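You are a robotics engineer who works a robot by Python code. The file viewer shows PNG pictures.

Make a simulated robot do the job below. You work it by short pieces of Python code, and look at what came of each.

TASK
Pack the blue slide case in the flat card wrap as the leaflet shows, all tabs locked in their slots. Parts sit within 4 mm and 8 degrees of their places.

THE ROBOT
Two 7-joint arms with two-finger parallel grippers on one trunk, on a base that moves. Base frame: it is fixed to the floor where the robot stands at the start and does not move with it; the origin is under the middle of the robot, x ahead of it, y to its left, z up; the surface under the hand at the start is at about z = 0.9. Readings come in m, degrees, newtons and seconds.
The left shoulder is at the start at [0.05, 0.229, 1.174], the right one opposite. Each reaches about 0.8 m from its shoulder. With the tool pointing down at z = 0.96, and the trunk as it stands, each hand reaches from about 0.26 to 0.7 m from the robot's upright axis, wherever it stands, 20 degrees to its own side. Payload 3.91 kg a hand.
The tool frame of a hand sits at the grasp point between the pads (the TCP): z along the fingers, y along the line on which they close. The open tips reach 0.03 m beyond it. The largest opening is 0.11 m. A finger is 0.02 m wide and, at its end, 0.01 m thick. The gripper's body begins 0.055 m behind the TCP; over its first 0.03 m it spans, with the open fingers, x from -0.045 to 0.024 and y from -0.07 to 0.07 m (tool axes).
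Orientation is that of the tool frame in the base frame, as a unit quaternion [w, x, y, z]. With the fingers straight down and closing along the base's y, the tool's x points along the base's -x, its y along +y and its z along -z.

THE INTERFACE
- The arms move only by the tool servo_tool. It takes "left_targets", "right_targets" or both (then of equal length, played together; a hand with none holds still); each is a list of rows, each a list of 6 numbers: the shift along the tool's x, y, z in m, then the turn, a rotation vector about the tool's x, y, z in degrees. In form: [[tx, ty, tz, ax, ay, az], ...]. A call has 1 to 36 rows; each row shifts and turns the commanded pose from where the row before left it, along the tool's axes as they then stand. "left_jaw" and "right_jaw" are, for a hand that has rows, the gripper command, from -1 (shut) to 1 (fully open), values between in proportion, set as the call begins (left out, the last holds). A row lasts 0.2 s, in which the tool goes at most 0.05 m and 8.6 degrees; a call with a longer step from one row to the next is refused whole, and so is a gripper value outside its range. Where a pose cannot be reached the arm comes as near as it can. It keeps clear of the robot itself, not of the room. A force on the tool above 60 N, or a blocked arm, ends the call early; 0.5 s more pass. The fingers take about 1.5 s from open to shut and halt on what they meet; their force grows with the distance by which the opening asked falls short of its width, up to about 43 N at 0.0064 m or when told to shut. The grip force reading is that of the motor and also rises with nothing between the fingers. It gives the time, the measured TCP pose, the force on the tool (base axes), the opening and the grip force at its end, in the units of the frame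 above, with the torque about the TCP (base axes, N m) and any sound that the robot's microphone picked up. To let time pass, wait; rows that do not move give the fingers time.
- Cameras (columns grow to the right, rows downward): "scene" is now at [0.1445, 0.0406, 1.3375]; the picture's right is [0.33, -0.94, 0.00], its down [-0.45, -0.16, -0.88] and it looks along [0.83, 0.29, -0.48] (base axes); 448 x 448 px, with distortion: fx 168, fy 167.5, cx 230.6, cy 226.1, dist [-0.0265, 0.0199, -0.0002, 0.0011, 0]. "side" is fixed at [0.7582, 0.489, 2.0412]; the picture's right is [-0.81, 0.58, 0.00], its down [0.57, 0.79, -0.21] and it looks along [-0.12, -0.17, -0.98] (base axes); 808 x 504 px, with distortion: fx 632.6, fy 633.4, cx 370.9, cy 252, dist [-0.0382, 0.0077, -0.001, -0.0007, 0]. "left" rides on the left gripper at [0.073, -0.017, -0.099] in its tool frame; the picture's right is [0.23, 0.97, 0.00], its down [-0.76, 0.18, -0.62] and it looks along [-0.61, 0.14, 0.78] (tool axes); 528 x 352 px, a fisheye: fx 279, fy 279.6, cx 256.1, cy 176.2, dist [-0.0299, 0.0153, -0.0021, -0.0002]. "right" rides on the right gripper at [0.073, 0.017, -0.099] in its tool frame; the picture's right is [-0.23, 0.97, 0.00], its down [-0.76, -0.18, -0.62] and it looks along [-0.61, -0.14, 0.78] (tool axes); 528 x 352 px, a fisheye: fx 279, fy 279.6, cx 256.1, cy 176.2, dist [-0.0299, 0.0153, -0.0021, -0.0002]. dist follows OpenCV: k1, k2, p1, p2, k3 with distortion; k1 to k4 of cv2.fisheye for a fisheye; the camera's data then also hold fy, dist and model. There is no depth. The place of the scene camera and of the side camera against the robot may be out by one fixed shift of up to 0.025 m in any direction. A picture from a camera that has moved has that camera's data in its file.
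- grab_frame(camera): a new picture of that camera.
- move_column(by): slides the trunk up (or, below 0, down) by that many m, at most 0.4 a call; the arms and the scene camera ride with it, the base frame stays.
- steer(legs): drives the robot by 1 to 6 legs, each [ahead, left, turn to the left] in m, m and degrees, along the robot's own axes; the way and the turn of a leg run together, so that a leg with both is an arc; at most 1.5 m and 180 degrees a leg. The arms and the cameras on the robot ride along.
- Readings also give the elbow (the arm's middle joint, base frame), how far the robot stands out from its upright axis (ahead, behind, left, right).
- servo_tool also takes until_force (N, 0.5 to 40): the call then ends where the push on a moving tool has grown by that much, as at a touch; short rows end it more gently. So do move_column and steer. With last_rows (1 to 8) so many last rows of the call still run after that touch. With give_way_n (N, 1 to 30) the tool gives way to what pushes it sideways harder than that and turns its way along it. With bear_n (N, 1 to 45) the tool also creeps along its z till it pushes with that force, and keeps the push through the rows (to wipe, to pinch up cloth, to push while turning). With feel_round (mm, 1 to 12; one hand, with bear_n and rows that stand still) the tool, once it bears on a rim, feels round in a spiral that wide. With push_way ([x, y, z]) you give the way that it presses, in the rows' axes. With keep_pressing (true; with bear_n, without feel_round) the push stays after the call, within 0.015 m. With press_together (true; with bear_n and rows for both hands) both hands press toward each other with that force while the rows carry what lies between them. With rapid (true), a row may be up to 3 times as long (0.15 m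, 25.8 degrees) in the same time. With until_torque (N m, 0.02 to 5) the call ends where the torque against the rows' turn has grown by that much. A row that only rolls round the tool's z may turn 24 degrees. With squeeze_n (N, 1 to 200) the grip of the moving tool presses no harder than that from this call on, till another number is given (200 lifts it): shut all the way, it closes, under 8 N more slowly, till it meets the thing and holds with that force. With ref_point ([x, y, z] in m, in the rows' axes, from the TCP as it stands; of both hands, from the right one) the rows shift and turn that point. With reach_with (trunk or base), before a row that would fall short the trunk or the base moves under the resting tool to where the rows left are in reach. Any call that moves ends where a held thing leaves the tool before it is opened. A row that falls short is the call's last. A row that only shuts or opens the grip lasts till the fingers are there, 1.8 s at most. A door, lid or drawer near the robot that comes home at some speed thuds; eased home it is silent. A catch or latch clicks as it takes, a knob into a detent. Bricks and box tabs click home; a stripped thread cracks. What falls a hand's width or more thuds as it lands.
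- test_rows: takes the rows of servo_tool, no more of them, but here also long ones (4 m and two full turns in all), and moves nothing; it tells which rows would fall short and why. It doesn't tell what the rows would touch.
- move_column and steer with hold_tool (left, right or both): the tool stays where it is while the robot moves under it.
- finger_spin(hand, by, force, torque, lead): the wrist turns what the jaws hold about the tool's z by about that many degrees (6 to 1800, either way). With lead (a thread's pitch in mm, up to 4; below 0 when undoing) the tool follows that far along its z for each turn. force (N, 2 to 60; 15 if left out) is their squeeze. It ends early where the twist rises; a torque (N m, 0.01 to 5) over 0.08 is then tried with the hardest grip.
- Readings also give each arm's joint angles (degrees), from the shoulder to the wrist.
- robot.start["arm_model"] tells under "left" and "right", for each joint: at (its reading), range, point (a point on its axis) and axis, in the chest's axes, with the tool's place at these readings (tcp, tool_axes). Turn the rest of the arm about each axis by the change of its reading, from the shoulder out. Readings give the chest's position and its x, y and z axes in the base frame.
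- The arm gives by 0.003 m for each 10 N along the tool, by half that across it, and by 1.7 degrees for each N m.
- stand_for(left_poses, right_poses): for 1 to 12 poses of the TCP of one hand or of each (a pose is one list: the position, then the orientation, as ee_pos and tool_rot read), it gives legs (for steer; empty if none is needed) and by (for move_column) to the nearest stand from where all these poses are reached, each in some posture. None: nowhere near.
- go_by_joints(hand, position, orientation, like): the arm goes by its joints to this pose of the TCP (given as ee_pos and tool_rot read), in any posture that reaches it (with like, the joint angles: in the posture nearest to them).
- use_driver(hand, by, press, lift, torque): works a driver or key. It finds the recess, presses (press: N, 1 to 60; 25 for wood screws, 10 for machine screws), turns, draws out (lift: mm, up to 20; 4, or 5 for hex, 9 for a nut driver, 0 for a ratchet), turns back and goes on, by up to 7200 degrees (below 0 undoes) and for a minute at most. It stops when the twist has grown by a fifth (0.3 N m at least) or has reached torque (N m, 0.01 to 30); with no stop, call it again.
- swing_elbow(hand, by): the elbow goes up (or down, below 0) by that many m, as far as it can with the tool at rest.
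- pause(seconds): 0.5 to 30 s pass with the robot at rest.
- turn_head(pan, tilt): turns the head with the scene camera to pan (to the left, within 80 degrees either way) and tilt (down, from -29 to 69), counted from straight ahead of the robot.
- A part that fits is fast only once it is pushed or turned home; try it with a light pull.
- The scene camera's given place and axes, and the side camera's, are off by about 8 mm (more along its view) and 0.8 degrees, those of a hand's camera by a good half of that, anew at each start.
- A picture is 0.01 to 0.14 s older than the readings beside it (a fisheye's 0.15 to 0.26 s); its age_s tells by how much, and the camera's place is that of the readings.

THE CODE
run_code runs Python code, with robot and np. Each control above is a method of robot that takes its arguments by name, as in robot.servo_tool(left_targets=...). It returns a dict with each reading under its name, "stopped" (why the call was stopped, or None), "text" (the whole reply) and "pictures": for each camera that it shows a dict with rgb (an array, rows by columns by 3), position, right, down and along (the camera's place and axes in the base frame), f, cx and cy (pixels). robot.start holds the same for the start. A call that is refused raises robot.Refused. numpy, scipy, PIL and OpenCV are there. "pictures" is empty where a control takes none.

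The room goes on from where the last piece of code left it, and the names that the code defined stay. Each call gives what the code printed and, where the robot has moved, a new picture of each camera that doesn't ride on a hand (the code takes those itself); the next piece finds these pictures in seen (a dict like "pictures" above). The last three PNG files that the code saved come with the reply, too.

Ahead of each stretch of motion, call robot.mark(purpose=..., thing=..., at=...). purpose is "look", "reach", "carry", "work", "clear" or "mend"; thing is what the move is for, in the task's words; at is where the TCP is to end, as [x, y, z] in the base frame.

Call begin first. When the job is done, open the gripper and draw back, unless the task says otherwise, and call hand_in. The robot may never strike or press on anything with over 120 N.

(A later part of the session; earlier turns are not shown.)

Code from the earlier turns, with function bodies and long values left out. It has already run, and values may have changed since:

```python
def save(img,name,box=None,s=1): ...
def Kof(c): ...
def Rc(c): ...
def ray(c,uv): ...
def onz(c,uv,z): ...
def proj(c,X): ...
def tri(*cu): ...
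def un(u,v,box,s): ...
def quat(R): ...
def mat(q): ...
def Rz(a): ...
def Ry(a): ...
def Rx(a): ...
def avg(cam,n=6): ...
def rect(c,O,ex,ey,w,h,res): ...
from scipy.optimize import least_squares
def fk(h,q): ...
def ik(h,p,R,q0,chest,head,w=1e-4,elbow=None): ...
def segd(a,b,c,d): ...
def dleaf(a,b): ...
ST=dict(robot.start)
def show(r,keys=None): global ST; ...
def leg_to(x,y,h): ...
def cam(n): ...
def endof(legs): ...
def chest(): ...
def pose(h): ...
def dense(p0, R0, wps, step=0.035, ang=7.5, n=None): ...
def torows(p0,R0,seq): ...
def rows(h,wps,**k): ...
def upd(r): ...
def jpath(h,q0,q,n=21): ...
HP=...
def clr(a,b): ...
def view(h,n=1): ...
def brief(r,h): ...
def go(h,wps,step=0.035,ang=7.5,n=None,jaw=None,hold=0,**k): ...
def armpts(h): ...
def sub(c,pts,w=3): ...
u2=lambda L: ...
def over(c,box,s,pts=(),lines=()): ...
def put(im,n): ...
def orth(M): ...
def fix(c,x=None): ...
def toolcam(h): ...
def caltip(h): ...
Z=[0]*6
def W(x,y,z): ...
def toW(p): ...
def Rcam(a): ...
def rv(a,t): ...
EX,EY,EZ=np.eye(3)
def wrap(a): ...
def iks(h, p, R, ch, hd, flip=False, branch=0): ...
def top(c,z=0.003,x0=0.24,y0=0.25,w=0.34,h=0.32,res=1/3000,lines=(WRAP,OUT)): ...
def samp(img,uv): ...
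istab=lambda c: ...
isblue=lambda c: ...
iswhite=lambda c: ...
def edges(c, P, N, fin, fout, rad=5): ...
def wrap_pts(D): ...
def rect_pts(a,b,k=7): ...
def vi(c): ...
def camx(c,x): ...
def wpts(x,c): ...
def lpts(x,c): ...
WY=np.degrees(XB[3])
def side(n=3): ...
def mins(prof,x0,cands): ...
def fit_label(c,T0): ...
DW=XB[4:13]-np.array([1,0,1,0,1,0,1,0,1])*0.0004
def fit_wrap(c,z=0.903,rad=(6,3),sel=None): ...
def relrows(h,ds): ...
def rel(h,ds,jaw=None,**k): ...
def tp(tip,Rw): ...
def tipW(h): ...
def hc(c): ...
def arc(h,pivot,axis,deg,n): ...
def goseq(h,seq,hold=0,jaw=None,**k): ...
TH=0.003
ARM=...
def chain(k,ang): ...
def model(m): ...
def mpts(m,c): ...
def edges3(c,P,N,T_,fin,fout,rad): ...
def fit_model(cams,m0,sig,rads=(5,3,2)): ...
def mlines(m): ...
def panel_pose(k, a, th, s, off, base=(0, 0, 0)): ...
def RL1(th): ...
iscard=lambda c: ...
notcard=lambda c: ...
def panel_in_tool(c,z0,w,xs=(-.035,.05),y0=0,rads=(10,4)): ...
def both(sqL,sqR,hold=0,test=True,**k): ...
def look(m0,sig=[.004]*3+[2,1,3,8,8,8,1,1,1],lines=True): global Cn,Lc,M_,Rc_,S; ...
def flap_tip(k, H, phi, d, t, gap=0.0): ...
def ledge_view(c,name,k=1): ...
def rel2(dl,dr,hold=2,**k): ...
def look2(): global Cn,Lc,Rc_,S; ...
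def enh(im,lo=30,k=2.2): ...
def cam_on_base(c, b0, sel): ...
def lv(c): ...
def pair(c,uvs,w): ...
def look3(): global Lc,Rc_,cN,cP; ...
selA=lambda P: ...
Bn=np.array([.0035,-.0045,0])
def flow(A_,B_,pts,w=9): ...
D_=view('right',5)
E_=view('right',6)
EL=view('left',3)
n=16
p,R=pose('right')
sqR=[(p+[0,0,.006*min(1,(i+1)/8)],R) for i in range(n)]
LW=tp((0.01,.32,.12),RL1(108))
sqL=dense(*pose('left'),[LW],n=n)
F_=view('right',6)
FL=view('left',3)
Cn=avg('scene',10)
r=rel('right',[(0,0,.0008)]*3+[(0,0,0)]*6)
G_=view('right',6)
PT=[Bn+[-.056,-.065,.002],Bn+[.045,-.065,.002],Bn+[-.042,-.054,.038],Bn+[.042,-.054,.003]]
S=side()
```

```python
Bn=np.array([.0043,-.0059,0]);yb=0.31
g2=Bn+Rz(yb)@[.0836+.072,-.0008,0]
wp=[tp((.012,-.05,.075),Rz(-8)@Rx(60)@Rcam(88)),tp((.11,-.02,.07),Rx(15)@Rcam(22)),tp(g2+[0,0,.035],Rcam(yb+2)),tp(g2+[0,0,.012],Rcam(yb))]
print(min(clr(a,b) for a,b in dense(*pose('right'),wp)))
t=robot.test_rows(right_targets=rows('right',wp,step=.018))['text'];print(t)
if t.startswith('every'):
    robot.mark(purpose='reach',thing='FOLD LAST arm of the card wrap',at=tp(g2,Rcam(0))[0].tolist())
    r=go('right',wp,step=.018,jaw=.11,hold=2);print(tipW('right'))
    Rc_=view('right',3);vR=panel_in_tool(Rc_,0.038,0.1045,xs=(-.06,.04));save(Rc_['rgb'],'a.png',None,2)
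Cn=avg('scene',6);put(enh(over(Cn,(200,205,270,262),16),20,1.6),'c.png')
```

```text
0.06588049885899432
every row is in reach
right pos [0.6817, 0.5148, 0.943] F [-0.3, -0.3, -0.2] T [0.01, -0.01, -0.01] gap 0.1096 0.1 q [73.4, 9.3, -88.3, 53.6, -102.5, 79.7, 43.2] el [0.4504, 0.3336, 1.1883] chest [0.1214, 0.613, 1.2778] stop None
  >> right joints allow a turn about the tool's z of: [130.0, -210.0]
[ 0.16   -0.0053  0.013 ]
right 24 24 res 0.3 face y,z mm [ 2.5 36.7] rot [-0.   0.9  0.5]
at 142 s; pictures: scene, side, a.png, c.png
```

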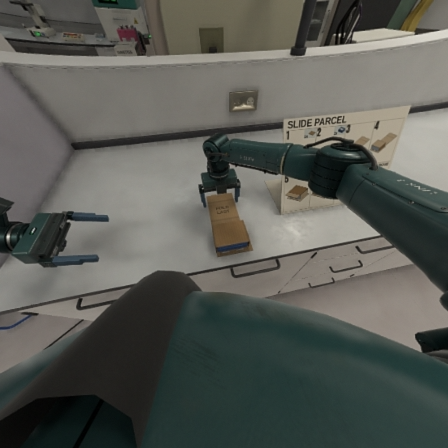

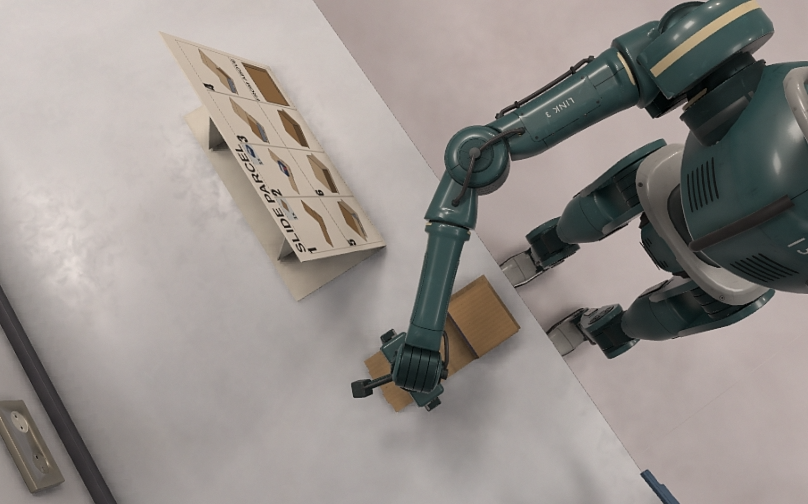

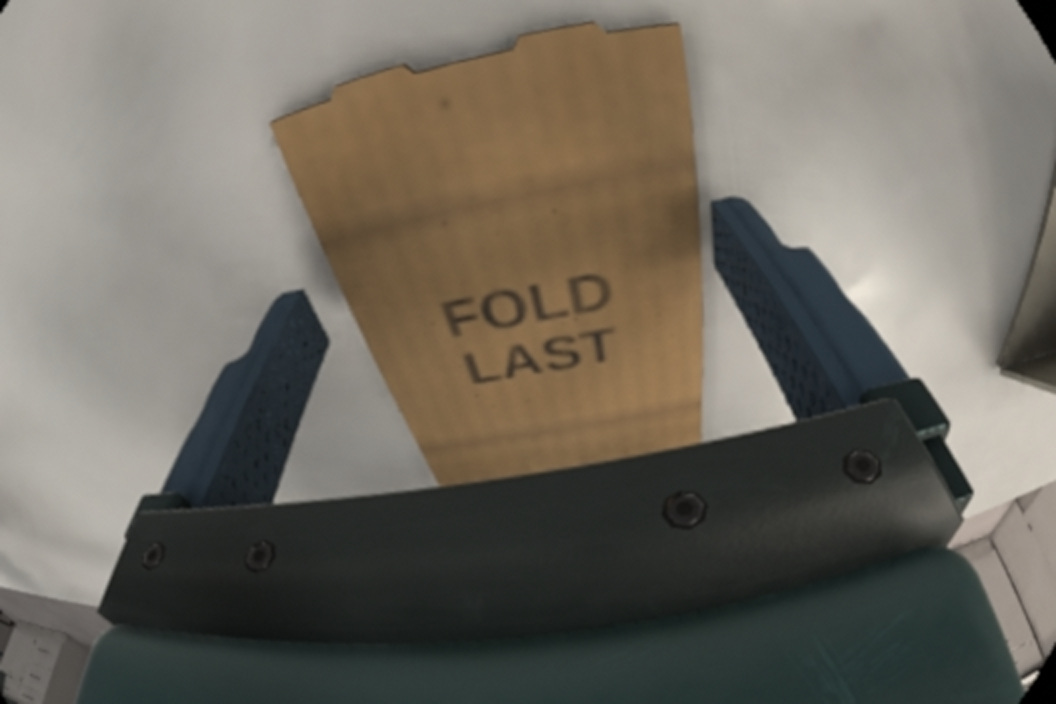

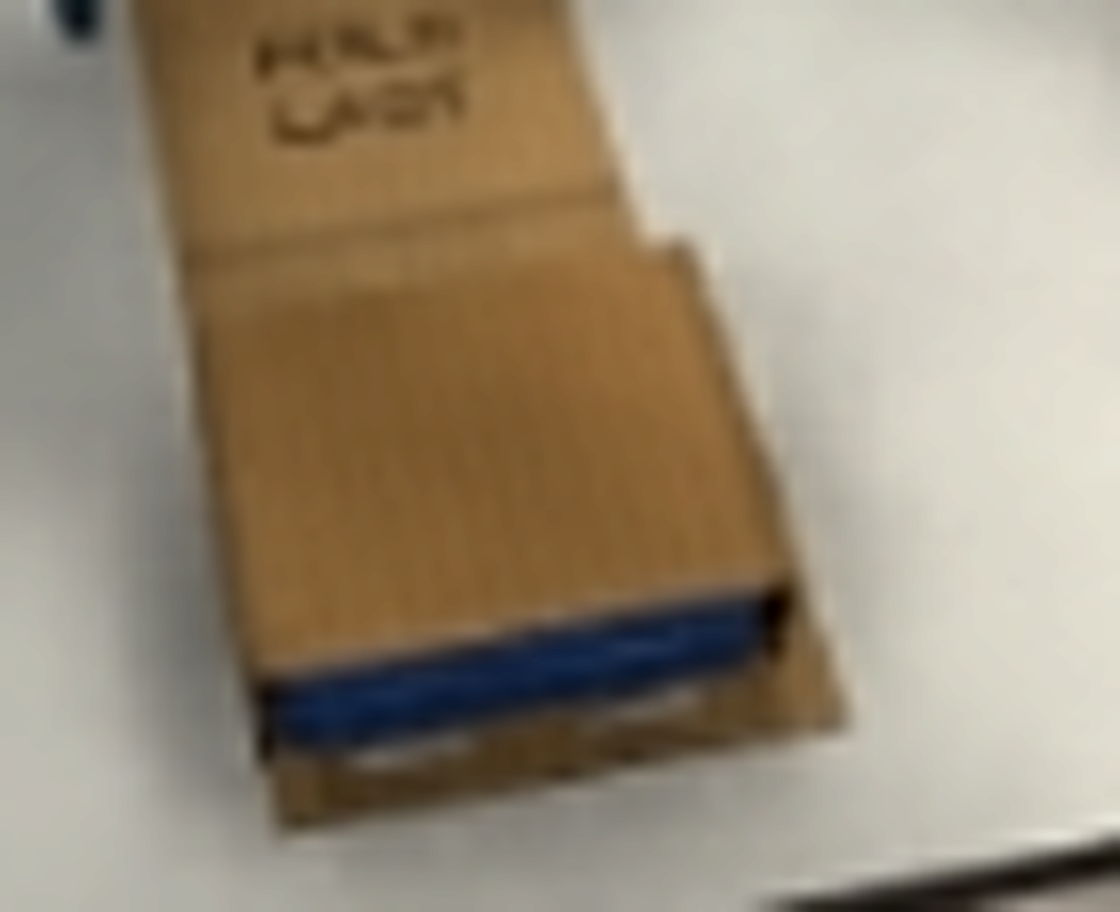

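```python
r=robot.servo_tool(right_targets=[[0,.00145,.0025,0,0,.25]]*2+[Z]);brief(r,'right')
Rc_=view('right',3);vR=panel_in_tool(Rc_,0.031,0.1045,xs=(-.06,.04),rads=(6,3))
if abs(vR[0]+.0004)<0.002:
    r=robot.servo_tool(right_targets=[[0,float(vR[0]+.0004),.001,0,0,0]]+[[0,0,.001,0,0,0]]*9,until_force=3);brief(r,'right');print(tipW('right'))
    Rc_=view('right',3);vR=panel_in_tool(Rc_,0.026,0.1045,xs=(-.06,.04),rads=(4,3))
    if vR[1]<0.0275 and abs(vR[0]+.0004)<0.002:
        r=robot.servo_tool(right_targets=[Z]*5,right_jaw=-1,squeeze_n=35,bear_n=3);brief(r,'right');print(tipW('right'))
        Rc_=view('right',3);vR=panel_in_tool(Rc_,0.026,0.1045,xs=(-.06,.04),rads=(4,3))
save(Rc_['rgb'],'a.png',None,2)
```

```text
right pos [0.682, 0.5131, 0.937] F [-1.0, -0.4, 0.0] T [-0.02, 0.01, 0.0] gap 0.1096 0.0 q [72.9, 9.6, -88.4, 53.7, -102.7, 79.2, 44.0] el [0.4495, 0.3308, 1.1861] chest [0.1213, 0.6131, 1.2778] stop None
  >> right joints allow a turn about the tool's z of: [130.0, -210.0]
right 24 24 res 0.43 face y,z mm [-0.4 32. ] rot [-0.   0.6 -0.1]
right pos [0.6822, 0.5121, 0.9305] F [-0.2, -0.3, 0.3] T [-0.02, 0.01, 0.0] gap 0.1096 0.0 q [72.3, 9.2, -88.6, 52.7, -103.0, 78.5, 43.5] el [0.4502, 0.3297, 1.186] chest [0.1213, 0.613, 1.2777] stop stopped in row 9 (right hand): the force on the tool changed by as much as was asked; the commanded pose now lies on the row's line, as far along as the tool got
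  >> right joints allow a turn about the tool's z of: [130.0, -210.0]
  >> stopped in row 9 (right hand): the force on the tool changed by as much as was asked; the commanded pose now lies on the row's line, as far along as the tool got
[ 0.1607 -0.008   0.0005]
right 24 24 res 0.47 face y,z mm [-1.2 24.7] rot [-0.   0.8 -0.5]
right pos [0.6823, 0.512, 0.9304] F [-0.2, -1.1, 2.3] T [-0.02, -0.05, -0.01] gap 0.1027 33.9 q [72.3, 9.2, -88.6, 52.5, -103.0, 78.5, 43.5] el [0.4502, 0.3297, 1.186] chest [0.1211, 0.6131, 1.2778] stop None
  >> right joints allow a turn about the tool's z of: [130.0, -210.0]
[ 0.1608 -0.0081  0.0004]
right 24 24 res 0.37 face y,z mm [-0.3 24.9] rot [-0.   0.8 -0.2]
at 147 s; pictures: scene, side, a.png
```

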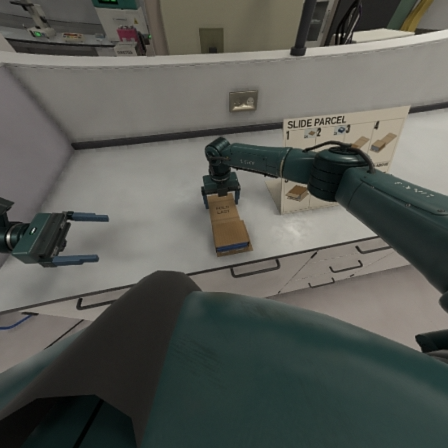

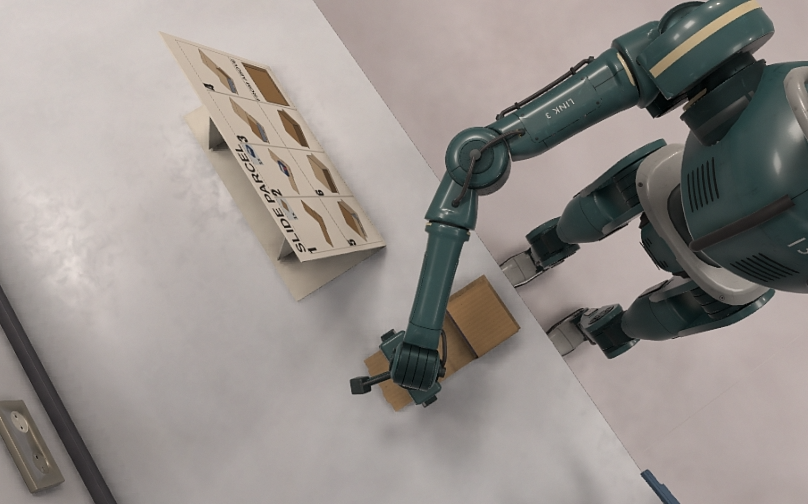

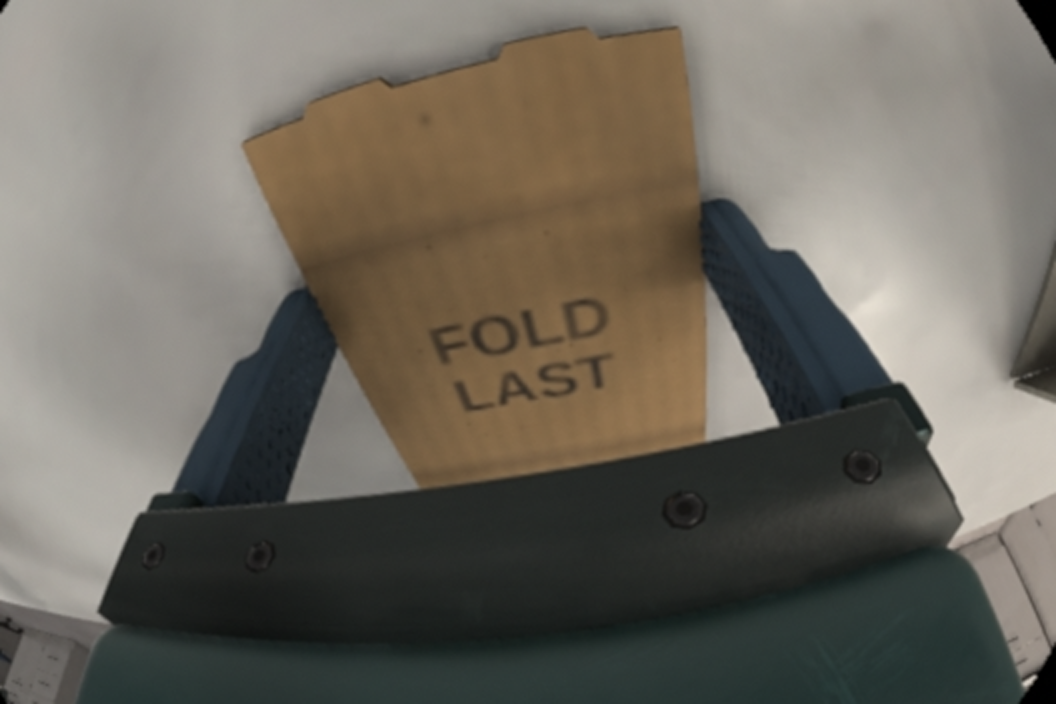

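```python
ARM[3]=dict(h=0.0445,L=ARM[2]['L'],w=(-0.0514,0.0531),d=EY,s=EX)
S=side();v=fit_wrap(S,sel=lambda P:(P[:,0]>0.05));Bn=toW([v[0],v[1],.9]);yb=np.degrees(v[2])-WY
t0=tipW('right');s2=((t0-Bn)@Rz(yb))[0]-0.0836;print(s2)
e0=t0-(Bn+Rz(yb)@panel_pose(2,0,0,s2,-.0015));print(e0)
B2=np.array([.005,.002,0]);seq=[];n=32
for i in range(1,n+1):
    th=np.interp(i,[0,3,20,n],[0,9,42,90]);u=np.clip((i-1)/21,0,1);u=0.5*u+0.5*u*u*(3-2*u);yw=yb+(90-yb)*u
    seq.append(tp(Bn+(B2-Bn)*u+Rz(yw)@panel_pose(2,th*np.interp(th,[0,90],[.48,.555]),th,s2,-.0015)+e0*(1-u),Rz(yw)@Ry(-th)@Rcam(0)))
rw=np.array(torows(*pose('right'),seq));print(np.linalg.norm(rw[:,3:],axis=1).max(),max(toW(a+HP@b.T)[:,1].max() for a,b in seq))
t=robot.test_rows(right_targets=rw.tolist())['text'];print(t)
if t.startswith('every'):
    robot.mark(purpose='work',thing='FOLD LAST arm of the card wrap',at=seq[-1][0].tolist())
    r=goseq('right',seq,hold=3)
    look([B2[0],B2[1],0,0,0,90,90,91,89,50,40,0],[.004]*3+[1,2,3,2,1,.5,8,8,3]);panel_in_tool(Rc_,0.026,0.1045,xs=(-.06,.04),rads=(4,3))
    put(enh(over(Cn,(190,185,290,275),10),20,1.6),'c.png')
```

```text
wrap fit 19 0.25 shift mm [ 3.9 -6.5] yaw 0.09
0.07331287489960946
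[ 0.     -0.001   0.0004]
5.69018167250719 0.16017302675025302
every row is in reach
right pos [0.5287, 0.5679, 1.0035] F [-0.7, 0.4, 0.6] T [-0.08, 0.13, -0.02] gap 0.1027 33.7 q [28.6, 35.9, -54.1, 90.6, -39.5, 50.1, -99.7] el [0.2822, 0.2035, 1.0562] chest [0.1213, 0.6131, 1.2781] stop None
  >> right joints allow a turn about the tool's z of: [330.0, -80.0]
tip [0.0051 0.0719 0.1036]
fit [(39, 0.29), (46, 0.23), (35, 0.19)] base mm [ 1.8  2.8 -2. ] rpy [-0.1 -2.5 91.2] arm1 [90.2 90.8 89. ] arm2 [47.2 41.   2.1] cam [ 0.1 -0.  -0.  -2.9  0.   0.1 -2.7  2.1  0.4]
right 24 24 res 0.28 face y,z mm [-0.4 25.3] rot [-0.   0.5 -0.2]
at 154 s; pictures: scene, side, a.png, b.png, c.png
```

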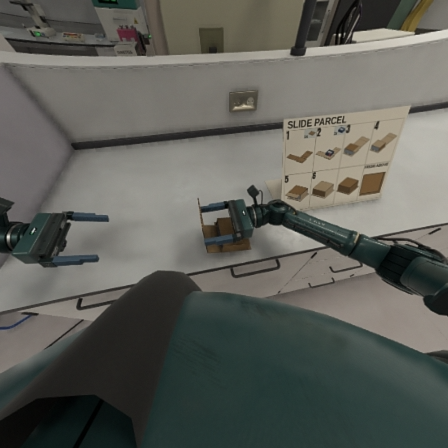

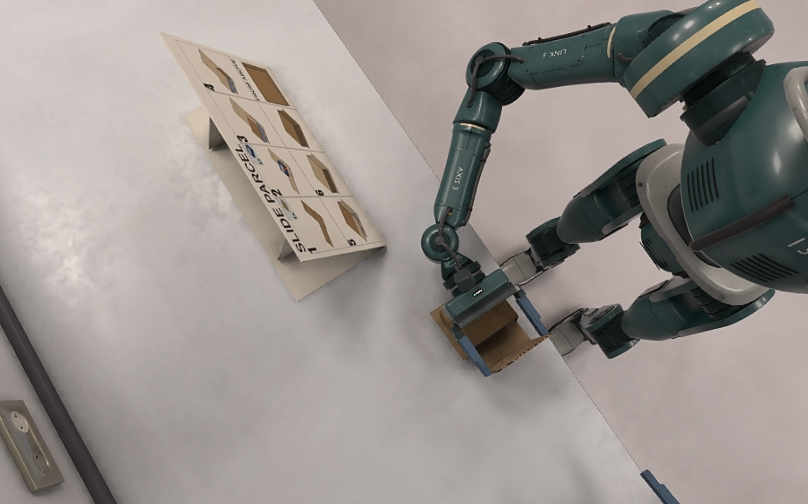

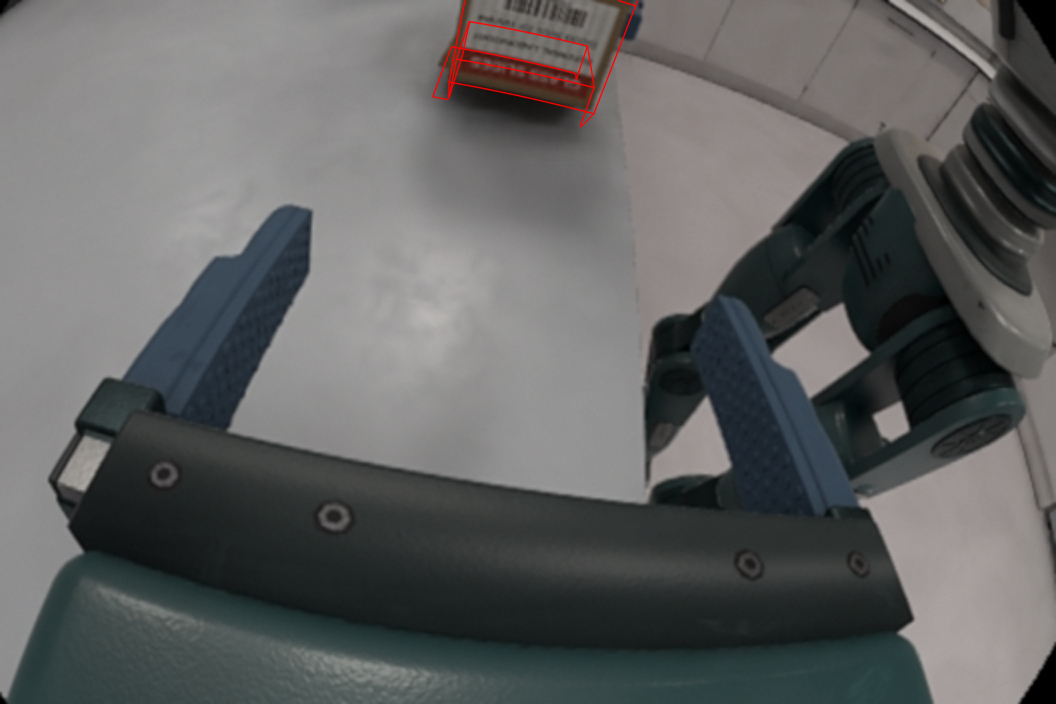

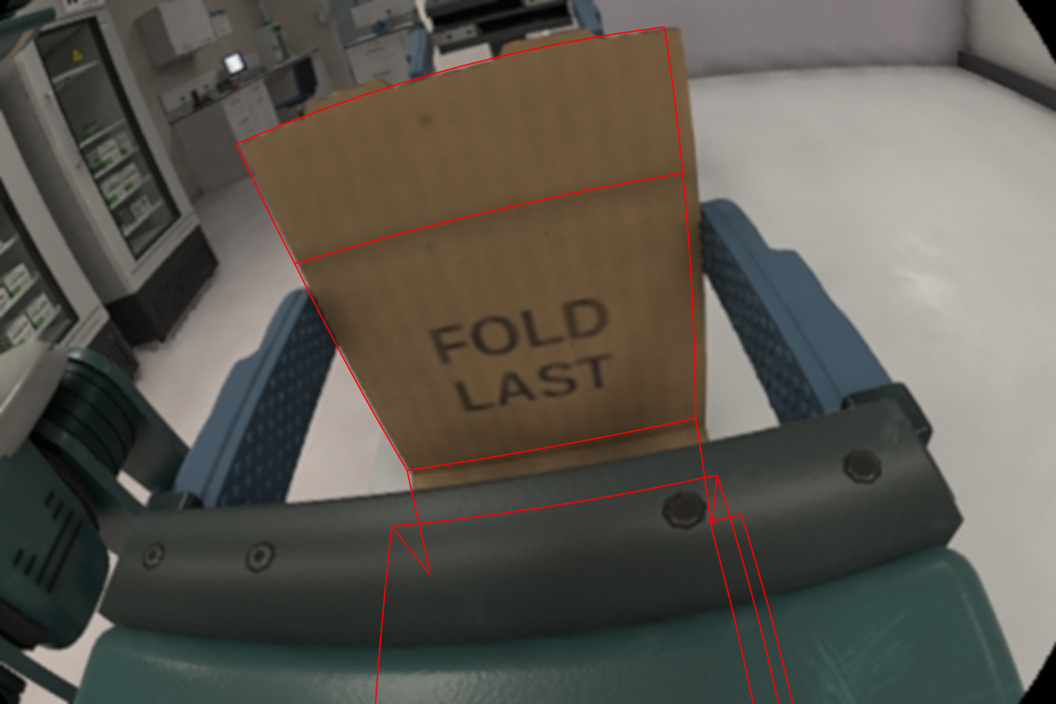

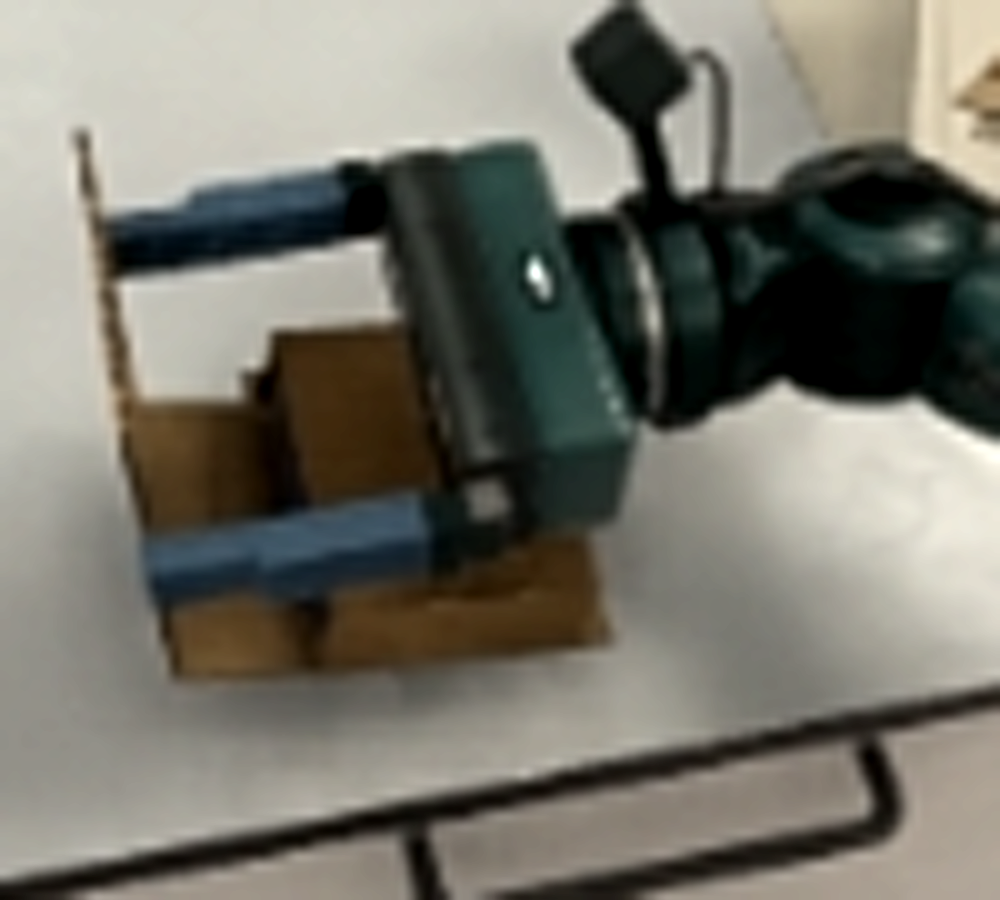

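```python
tr=tipW('right');tg=np.array([tr[0],tr[1]-.003,tr[2]-(s2-.043)]);print(tg)
robot.mark(purpose='reach',thing='FOLD LAST arm of the card wrap',at=tp(tg,RL1(90))[0].tolist())
r=go('left',[tp(tg+[0.001,.05,.006],RL1(92)),tp(tg+[0,.013,0],RL1(90))],step=.025,hold=3);print(tipW('left'))
Lc=view('left',4);vL=panel_in_tool(Lc,0.039,0.1045,xs=(-.035,.045),rads=(9,3));save(Lc['rgb'],'a.png',None,2)
```

```text
[0.0051 0.0689 0.0732]
left pos [0.5329, 0.6374, 0.9744] F [-0.8, -0.3, 0.3] T [0.0, 0.0, 0.02] gap 0.11 0.0 q [43.5, 43.8, -81.5, 87.4, -7.3, 46.0, -125.4] el [0.3632, 1.0287, 1.1064] chest [0.1213, 0.613, 1.2778] stop None
  >> left joints allow a turn about the tool's z of: [80.0, -340.0]
[0.0067 0.0815 0.0744]
left 24 24 res 0.36 face y,z mm [ 1.2 39.3] rot [ 0.  -0.9  0.3]
at 157 s; pictures: scene, side, a.png
```

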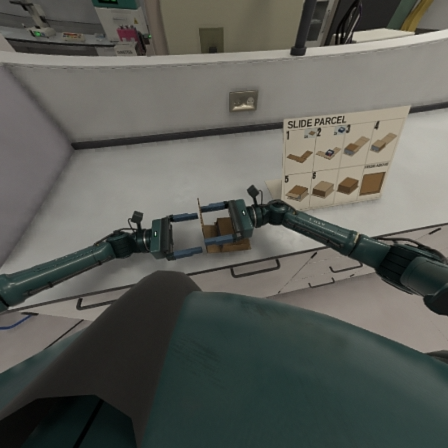

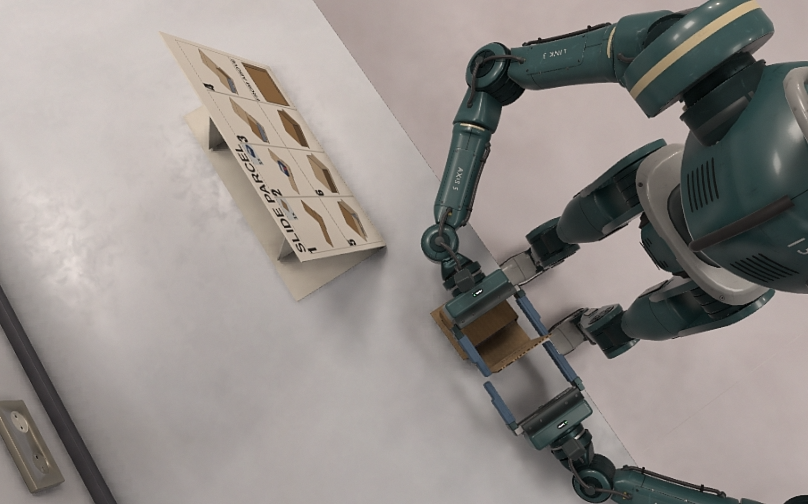

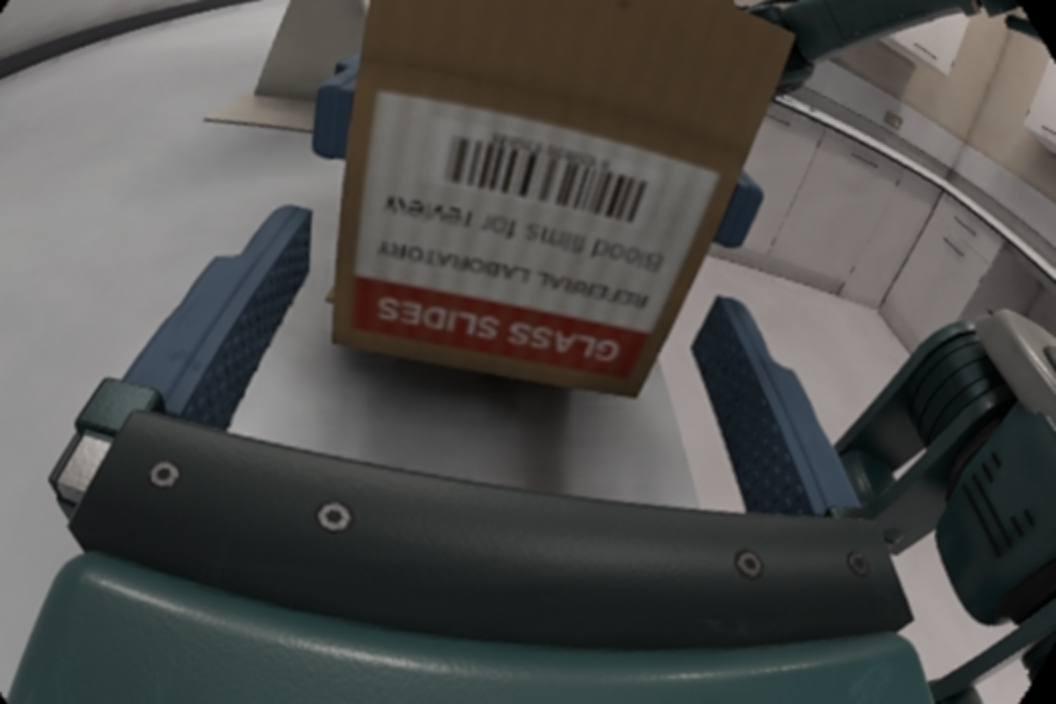

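```python
r=robot.servo_tool(left_targets=[[-.0003,.00035,.0035,0,-.15,.05]]*3+[[0,0,.0025,0,0,0]]+[Z]*2);brief(r,'left');print(tipW('left'),tipW('right'))
Lc=view('left',4);vL=panel_in_tool(Lc,0.026,0.1045,xs=(-.035,.045),rads=(6,3))
S=side(6)
put(top(S,z=0.088,x0=.08,y0=.12,w=.1,h=.16,res=1/6000,lines=()),'b.png')
```

```text
left pos [0.5308, 0.6242, 0.9721] F [0.2, 0.2, -1.0] T [0.02, 0.03, 0.02] gap 0.11 0.1 q [43.8, 42.4, -81.8, 87.8, -8.1, 44.0, -124.9] el [0.3648, 1.0235, 1.1041] chest [0.1214, 0.6131, 1.2778] stop None
  >> left joints allow a turn about the tool's z of: [80.0, -340.0]
[0.0051 0.0683 0.0719] [0.0051 0.0721 0.1036]
left 24 24 res 0.38 face y,z mm [-0.1 26.3] rot [ 0.  -0.4  0.2]
at 158 s; pictures: scene, side, b.png
```

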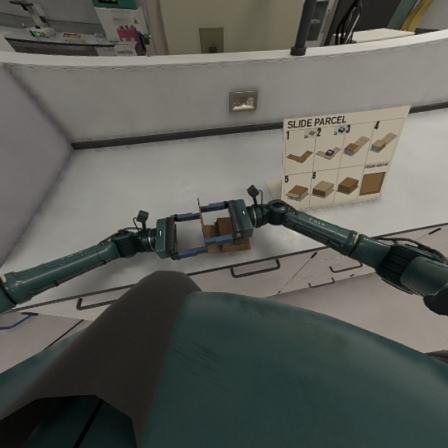

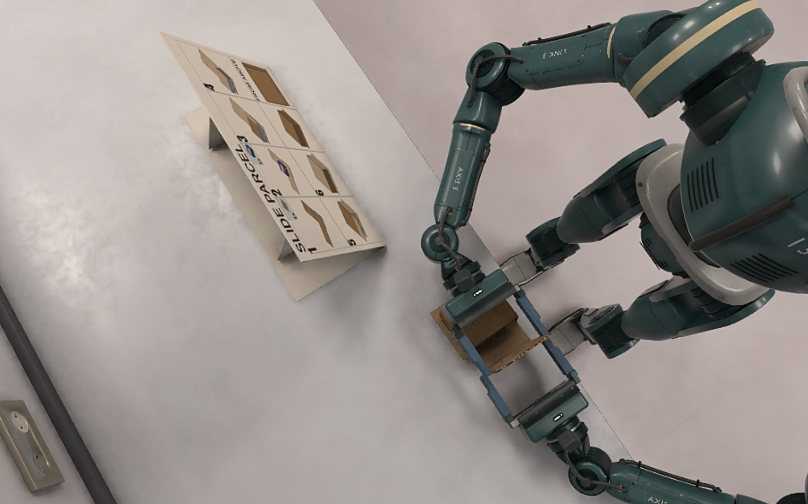

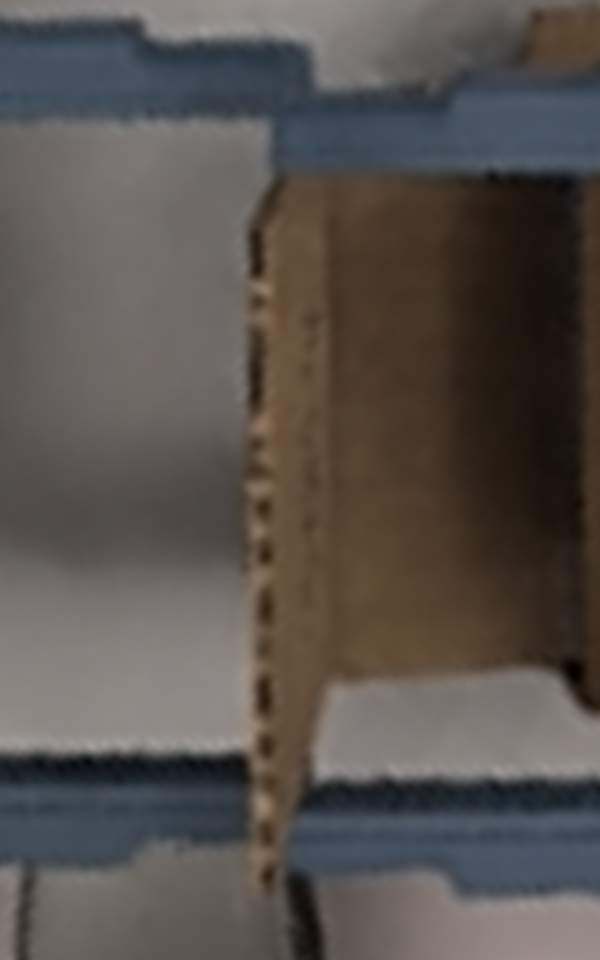

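```python
r=robot.servo_tool(left_targets=[Z],left_jaw=-1,squeeze_n=42);brief(r,'left');print(r['right_ft_force'])
Lc=view('left',3);vL=panel_in_tool(Lc,0.026,0.1045,xs=(-.035,.045),rads=(4,3))
if 0.1<ST['left_finger_gap']<0.105 and ST['left_grasp_force']>30:
    robot.mark(purpose='work',thing='FOLD LAST arm of the card wrap',at=tp(panel_pose(3,90,180,.042,.0015,B2),RL1(180))[0].tolist())
    r=robot.servo_tool(right_targets=[Z],right_jaw=1);brief(r,'right')
    tl=tipW('left');sL=.0422;B=np.array([tl[0]-.0008,B2[1],0]);e0=tl-panel_pose(3,49,90,sL,.0015,B);print(tl,e0)
    N_=26
    sqR=dense(*pose('right'),[tp((B[0],0.0,.11),Rx(88)@Rcam(90)),tp((B[0],-.105,.10),Rx(62)@Rcam(90))],n=13);sqR+=[sqR[-1]]*(N_-13)
    sqL=[pose('left')]*5
    for u in np.linspace(0,1,N_-4)[1:]:
        th=90+78*u;a=49+(86-49)*u
        sqL.append(tp(panel_pose(3,a,th,sL,.0015,B)+e0*np.array([1,1-u,1-.5*u]),RL1(th)))
    r=both(sqL,sqR,hold=3)
    S=side();Lc=view('left',2);Rc_=view('right',3);Cn=avg('scene',6);panel_in_tool(Lc,0.026,0.1045,xs=(-.035,.045),rads=(4,3))
    m0=[B[0],B[1],0,0,0,90,90,91,89,86,82,0]
    put(over(fix(Lc),(0,0,528,352),2),'a.png');put(over(fix(Rc_),(130,0,400,200),4,lines=mlines(m0)),'b.png');put(enh(over(Cn,(190,195,290,270),10),20,1.6),'c.png')
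```

```text
left pos [0.5308, 0.6243, 0.9721] F [0.7, 0.0, 0.0] T [0.02, -0.02, -0.01] gap 0.1021 43.4 q [43.7, 42.4, -81.8, 87.8, -8.1, 44.0, -125.0] el [0.3648, 1.0235, 1.1041] chest [0.1214, 0.6131, 1.2778] stop None
  >> left joints allow a turn about the tool's z of: [80.0, -340.0]
[-0.3, 1.2, 1.0]
left 24 22 res 0.5 face y,z mm [ 0.1 26.6] rot [ 0.  -0.4  0.2]
right pos [0.5288, 0.5679, 1.0036] F [-0.9, -0.1, -0.6] T [0.0, 0.04, 0.0] gap 0.1101 0.0 q [28.7, 35.9, -54.1, 90.6, -39.6, 50.1, -99.6] el [0.2817, 0.2041, 1.0539] chest [0.1213, 0.6131, 1.2778] stop None
  >> right joints allow a turn about the tool's z of: [330.0, -80.0]
[0.0052 0.0684 0.072 ] [-0.     -0.0023 -0.0012]
left pos [0.5275, 0.5414, 0.9807] F [0.0, 1.4, 2.5] T [-0.36, 0.04, -0.03] gap 0.1021 42.7 q [117.7, -11.6, -146.5, 94.5, -35.7, 23.0, -31.0] el [0.454, 0.7491, 1.4059] chest [0.1211, 0.6132, 1.2778] stop None
  >> left joints allow a turn about the tool's z of: [160.0, -200.0]
  >> right joints allow a turn about the tool's z of: [300.0, -90.0]
right pos [0.5204, 0.3943, 1.0124] F [0.1, -0.5, -0.3] T [-0.01, 0.03, -0.02] gap 0.1101 0.1 q [37.4, 62.9, -55.1, 98.7, -50.0, 59.1, -85.4] el [0.2434, 0.1067, 1.1605] chest [0.1211, 0.6132, 1.2778] stop None
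  >> left joints allow a turn about the tool's z of: [160.0, -200.0]
  >> right joints allow a turn about the tool's z of: [300.0, -90.0]
tips [0.0053 0.0089 0.0514] [ 0.0037 -0.1053  0.0984]
left 24 24 res 0.25 face y,z mm [ 0.4 25.7] rot [-0.  15.6  0.1]
at 166 s; pictures: scene, side, a.png, b.png, c.png
```

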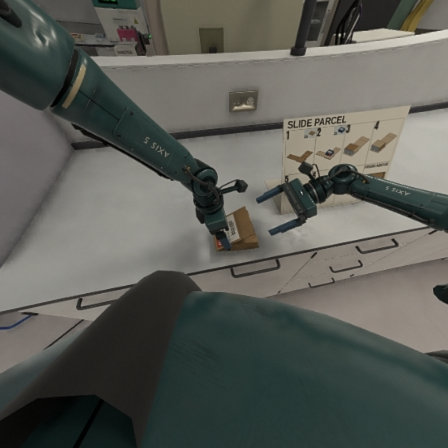

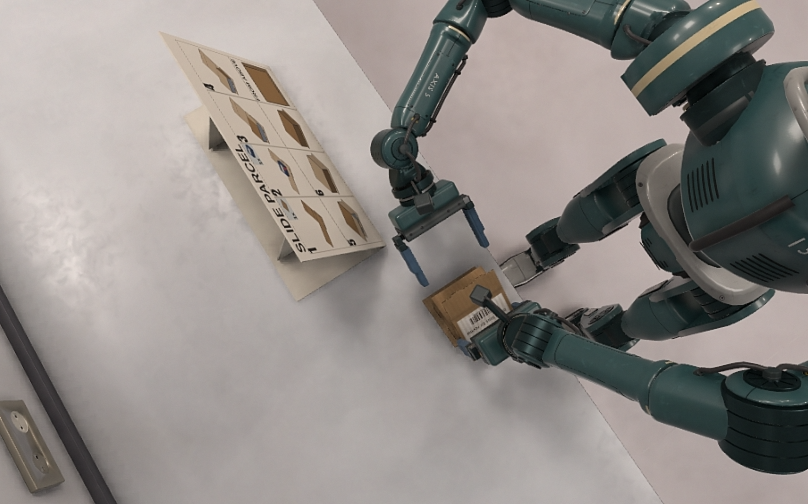

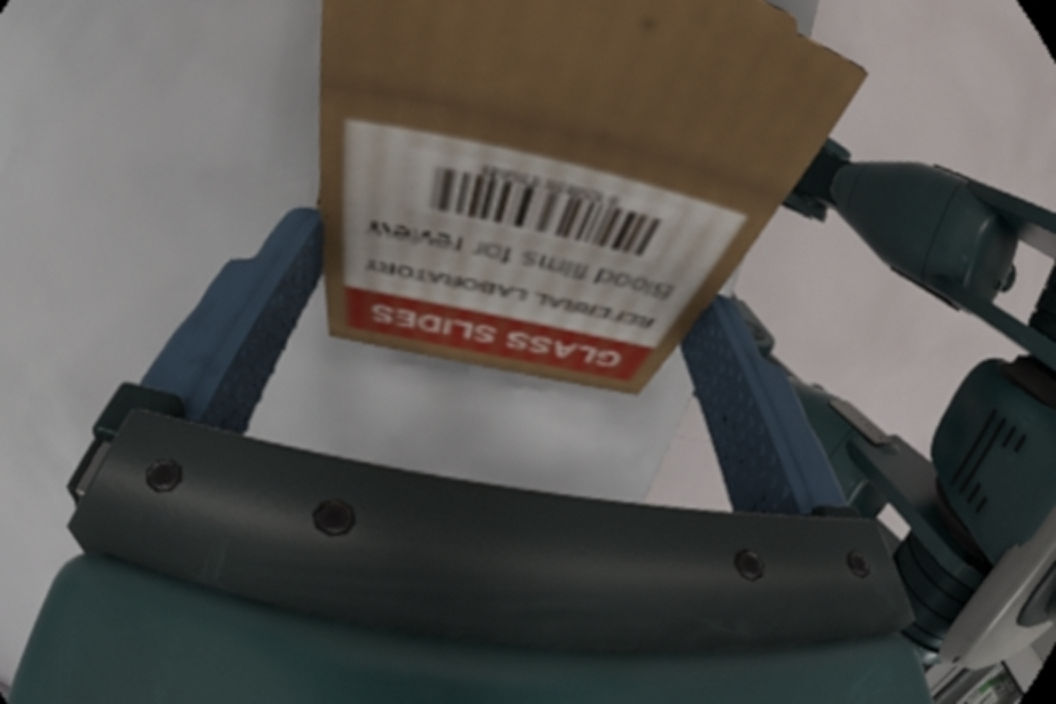

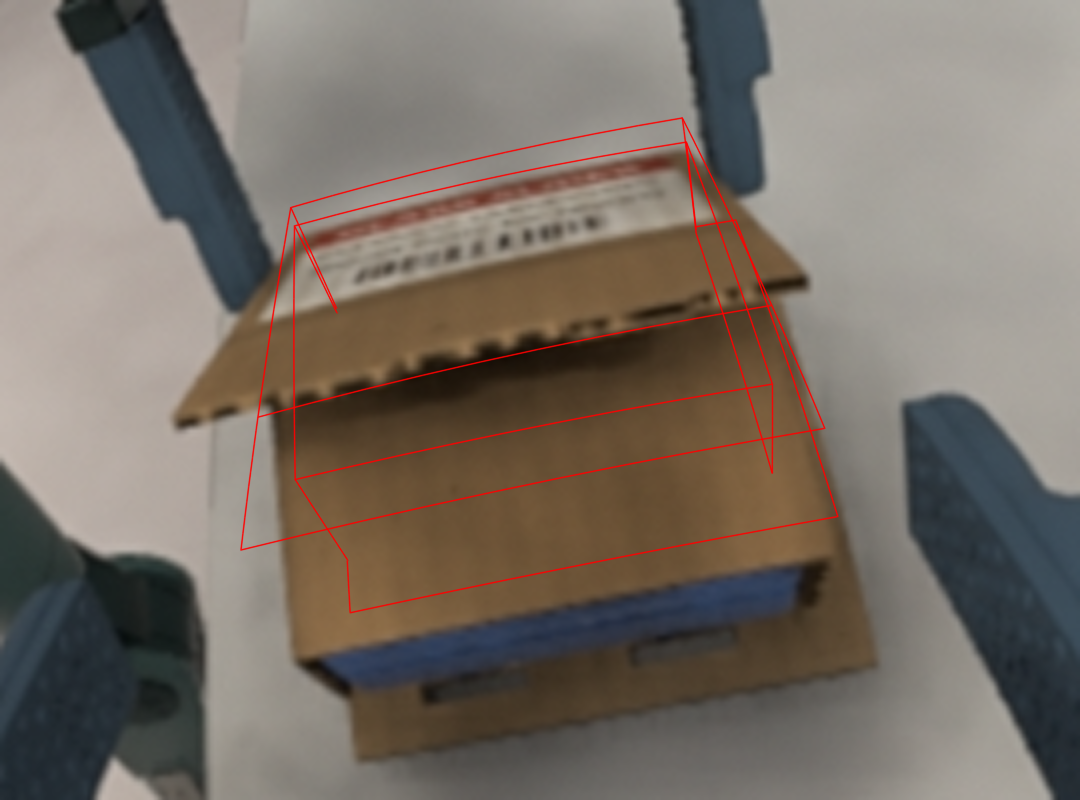

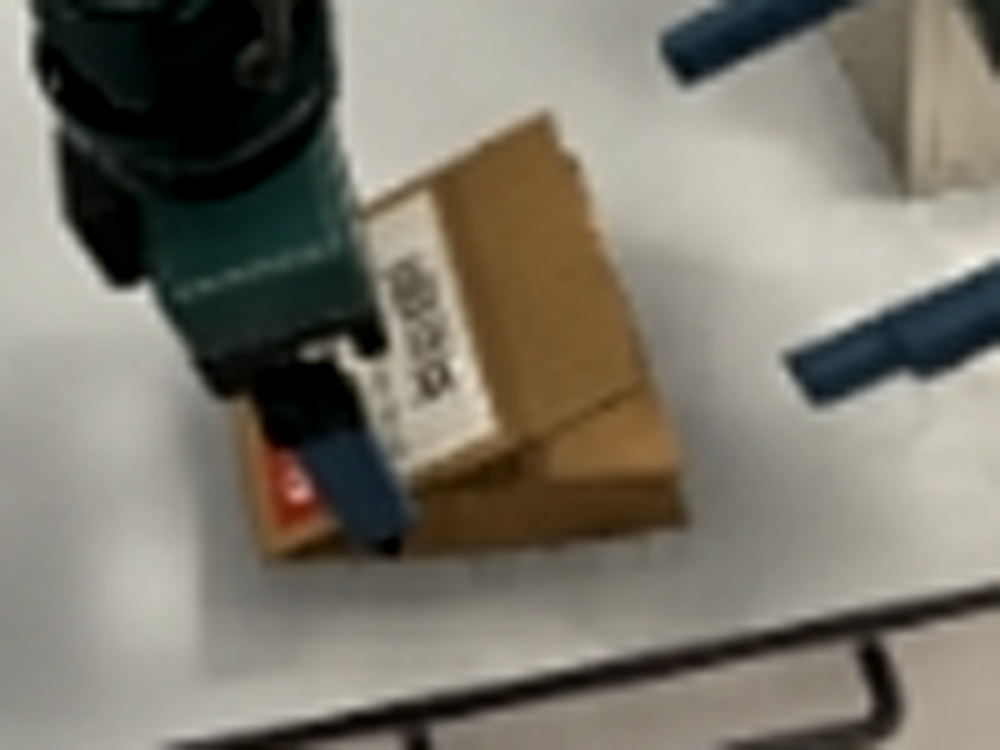

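```python
def fit_base2(c,b,rads=(10,4,2),full=False):
    # base turned by about 90 degrees; b=(x,y,yaw); uses only the two ledges' outer edges
    P=np.vstack([np.linspace((DW[0],-.061,0),(DW[0],.048,0),28),np.linspace((-.053,DW[1],0),(.04 if full else -.02,DW[1],0),12),np.linspace((-.054,DW[5],0),(-.046,DW[5],0),4)])
    N=np.array([-EX]*28+[-EY]*12+[EY]*4);v=np.array(b,float);v0=v.copy()
    def pp(v):
        R=Rz(WY+v[2]);Q=P@R.T+W(v[0],v[1],TH);M=N@R.T;Q[:,2]-=0.002*(((c['position']-Q)*M).sum(1)>0);return Q,M
    for rad in rads:
        ok,uv,n=edges3(c,*pp(v),np.cross(pp(v)[1],EZ),iscard,istab,rad)
        s=least_squares(lambda v:np.r_[((proj(c,pp(v)[0])-uv)*n).sum(1)[ok]/.4,(v-v0)/[.01,.01,3]],v,x_scale=[.001,.001,1],loss='soft_l1');v=s.x
    print('base',ok[:28].sum(),ok[28:40].sum(),ok[40:].sum(),np.median(np.abs(s.fun)).round(2),(v[:2]*1000).round(1),v[2].round(2));return v
bR=fit_base2(fix(Rc_),(B[0],-.022,90));bS=fit_base2(S,bR,rads=(3,2))
put(over(S,(400,240,540,380),7),'a.png')
put(enh(over(Rc_,(190,115,365,200),6),20,1.7),'b.png')
```

```text
base 0 12 0 0.17 [  6.9 -22.1] 87.28
base 0 12 0 0.27 [  1.9 -22.3] 91.5
at 166 s; pictures: a.png, b.png
```

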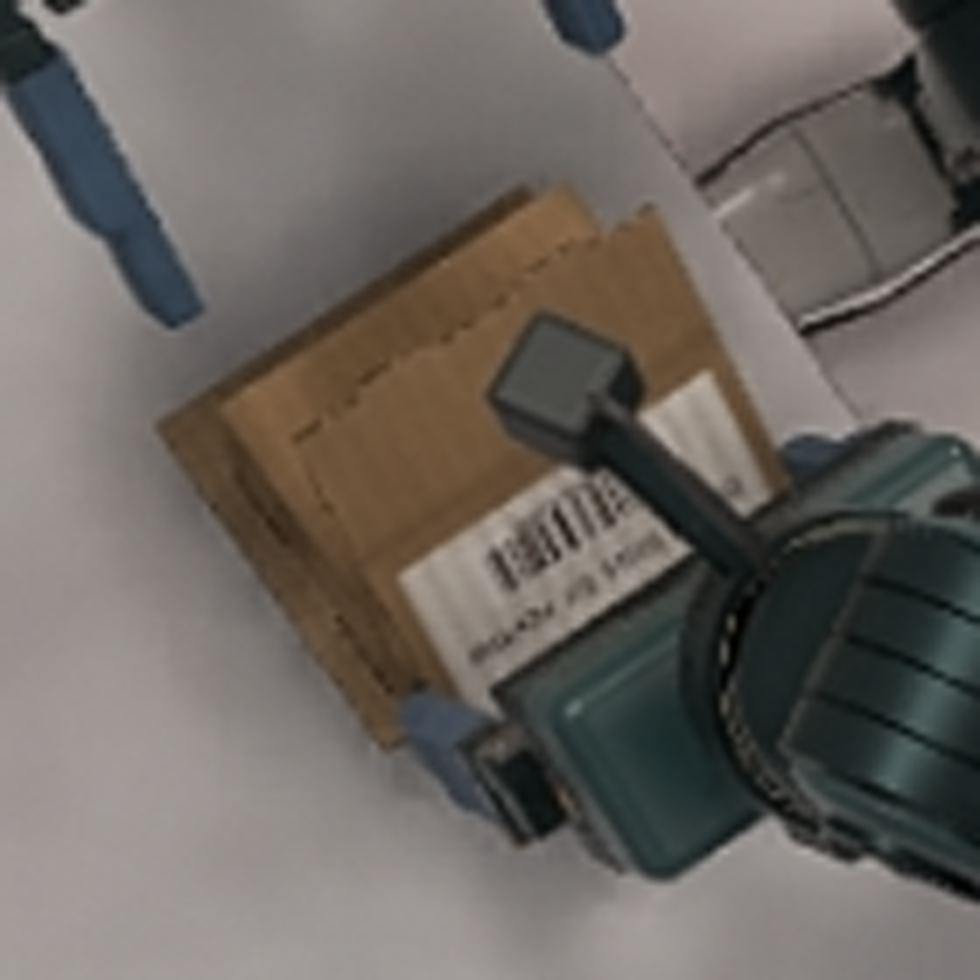

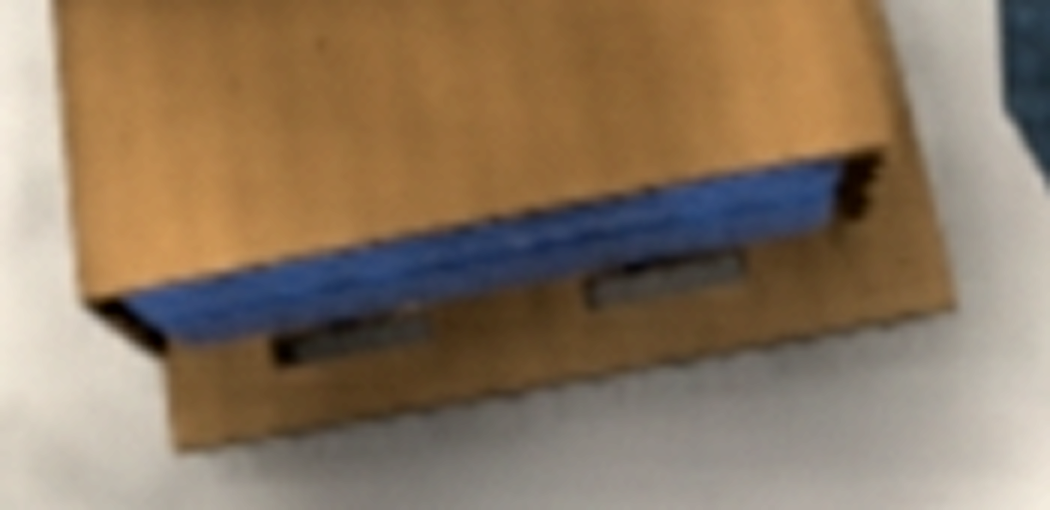

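```python
cR=fix(Rc_)
X,e=tri((cR,un(956,306,(190,115),6)),(S,un(159,424,(400,240),7)));print(toW(X),e)
print(toW(onz(cR,[un(956,306,(190,115),6),un(175,452,(190,115),6)],.902)),toW(onz(S,[un(159,424,(400,240),7),un(528,184,(400,240),7),un(380,750,(400,240),7)],.902)))
X,e=tri((cR,un(884,143,(190,115),6)),(S,un(221,404,(400,240),7)));print('top1 corner',toW(X),e)
X,e=tri((cR,un(84,301,(190,115),6)),(S,un(565,181,(400,240),7)));print('top1 corner',toW(X),e)
```

```text
[ 0.0677 -0.092   0.0024] [np.float64(0.0010814295231174173), np.float64(0.0010814295231174674)]
[[ 0.0686 -0.0925  0.002 ]
 [-0.0476 -0.0924  0.002 ]] [[ 0.0668 -0.0913  0.002 ]
 [-0.0487 -0.0911  0.002 ]
 [ 0.066   0.008   0.002 ]]
top1 corner [ 0.0569 -0.0848  0.0401] [np.float64(0.0002513973500122701), np.float64(0.0002513973500122752)]
top1 corner [-0.0476 -0.0843  0.0388] [np.float64(0.0002086937096009512), np.float64(0.00020869370960103508)]
at 166 s; pictures: none, as the robot has not moved
```

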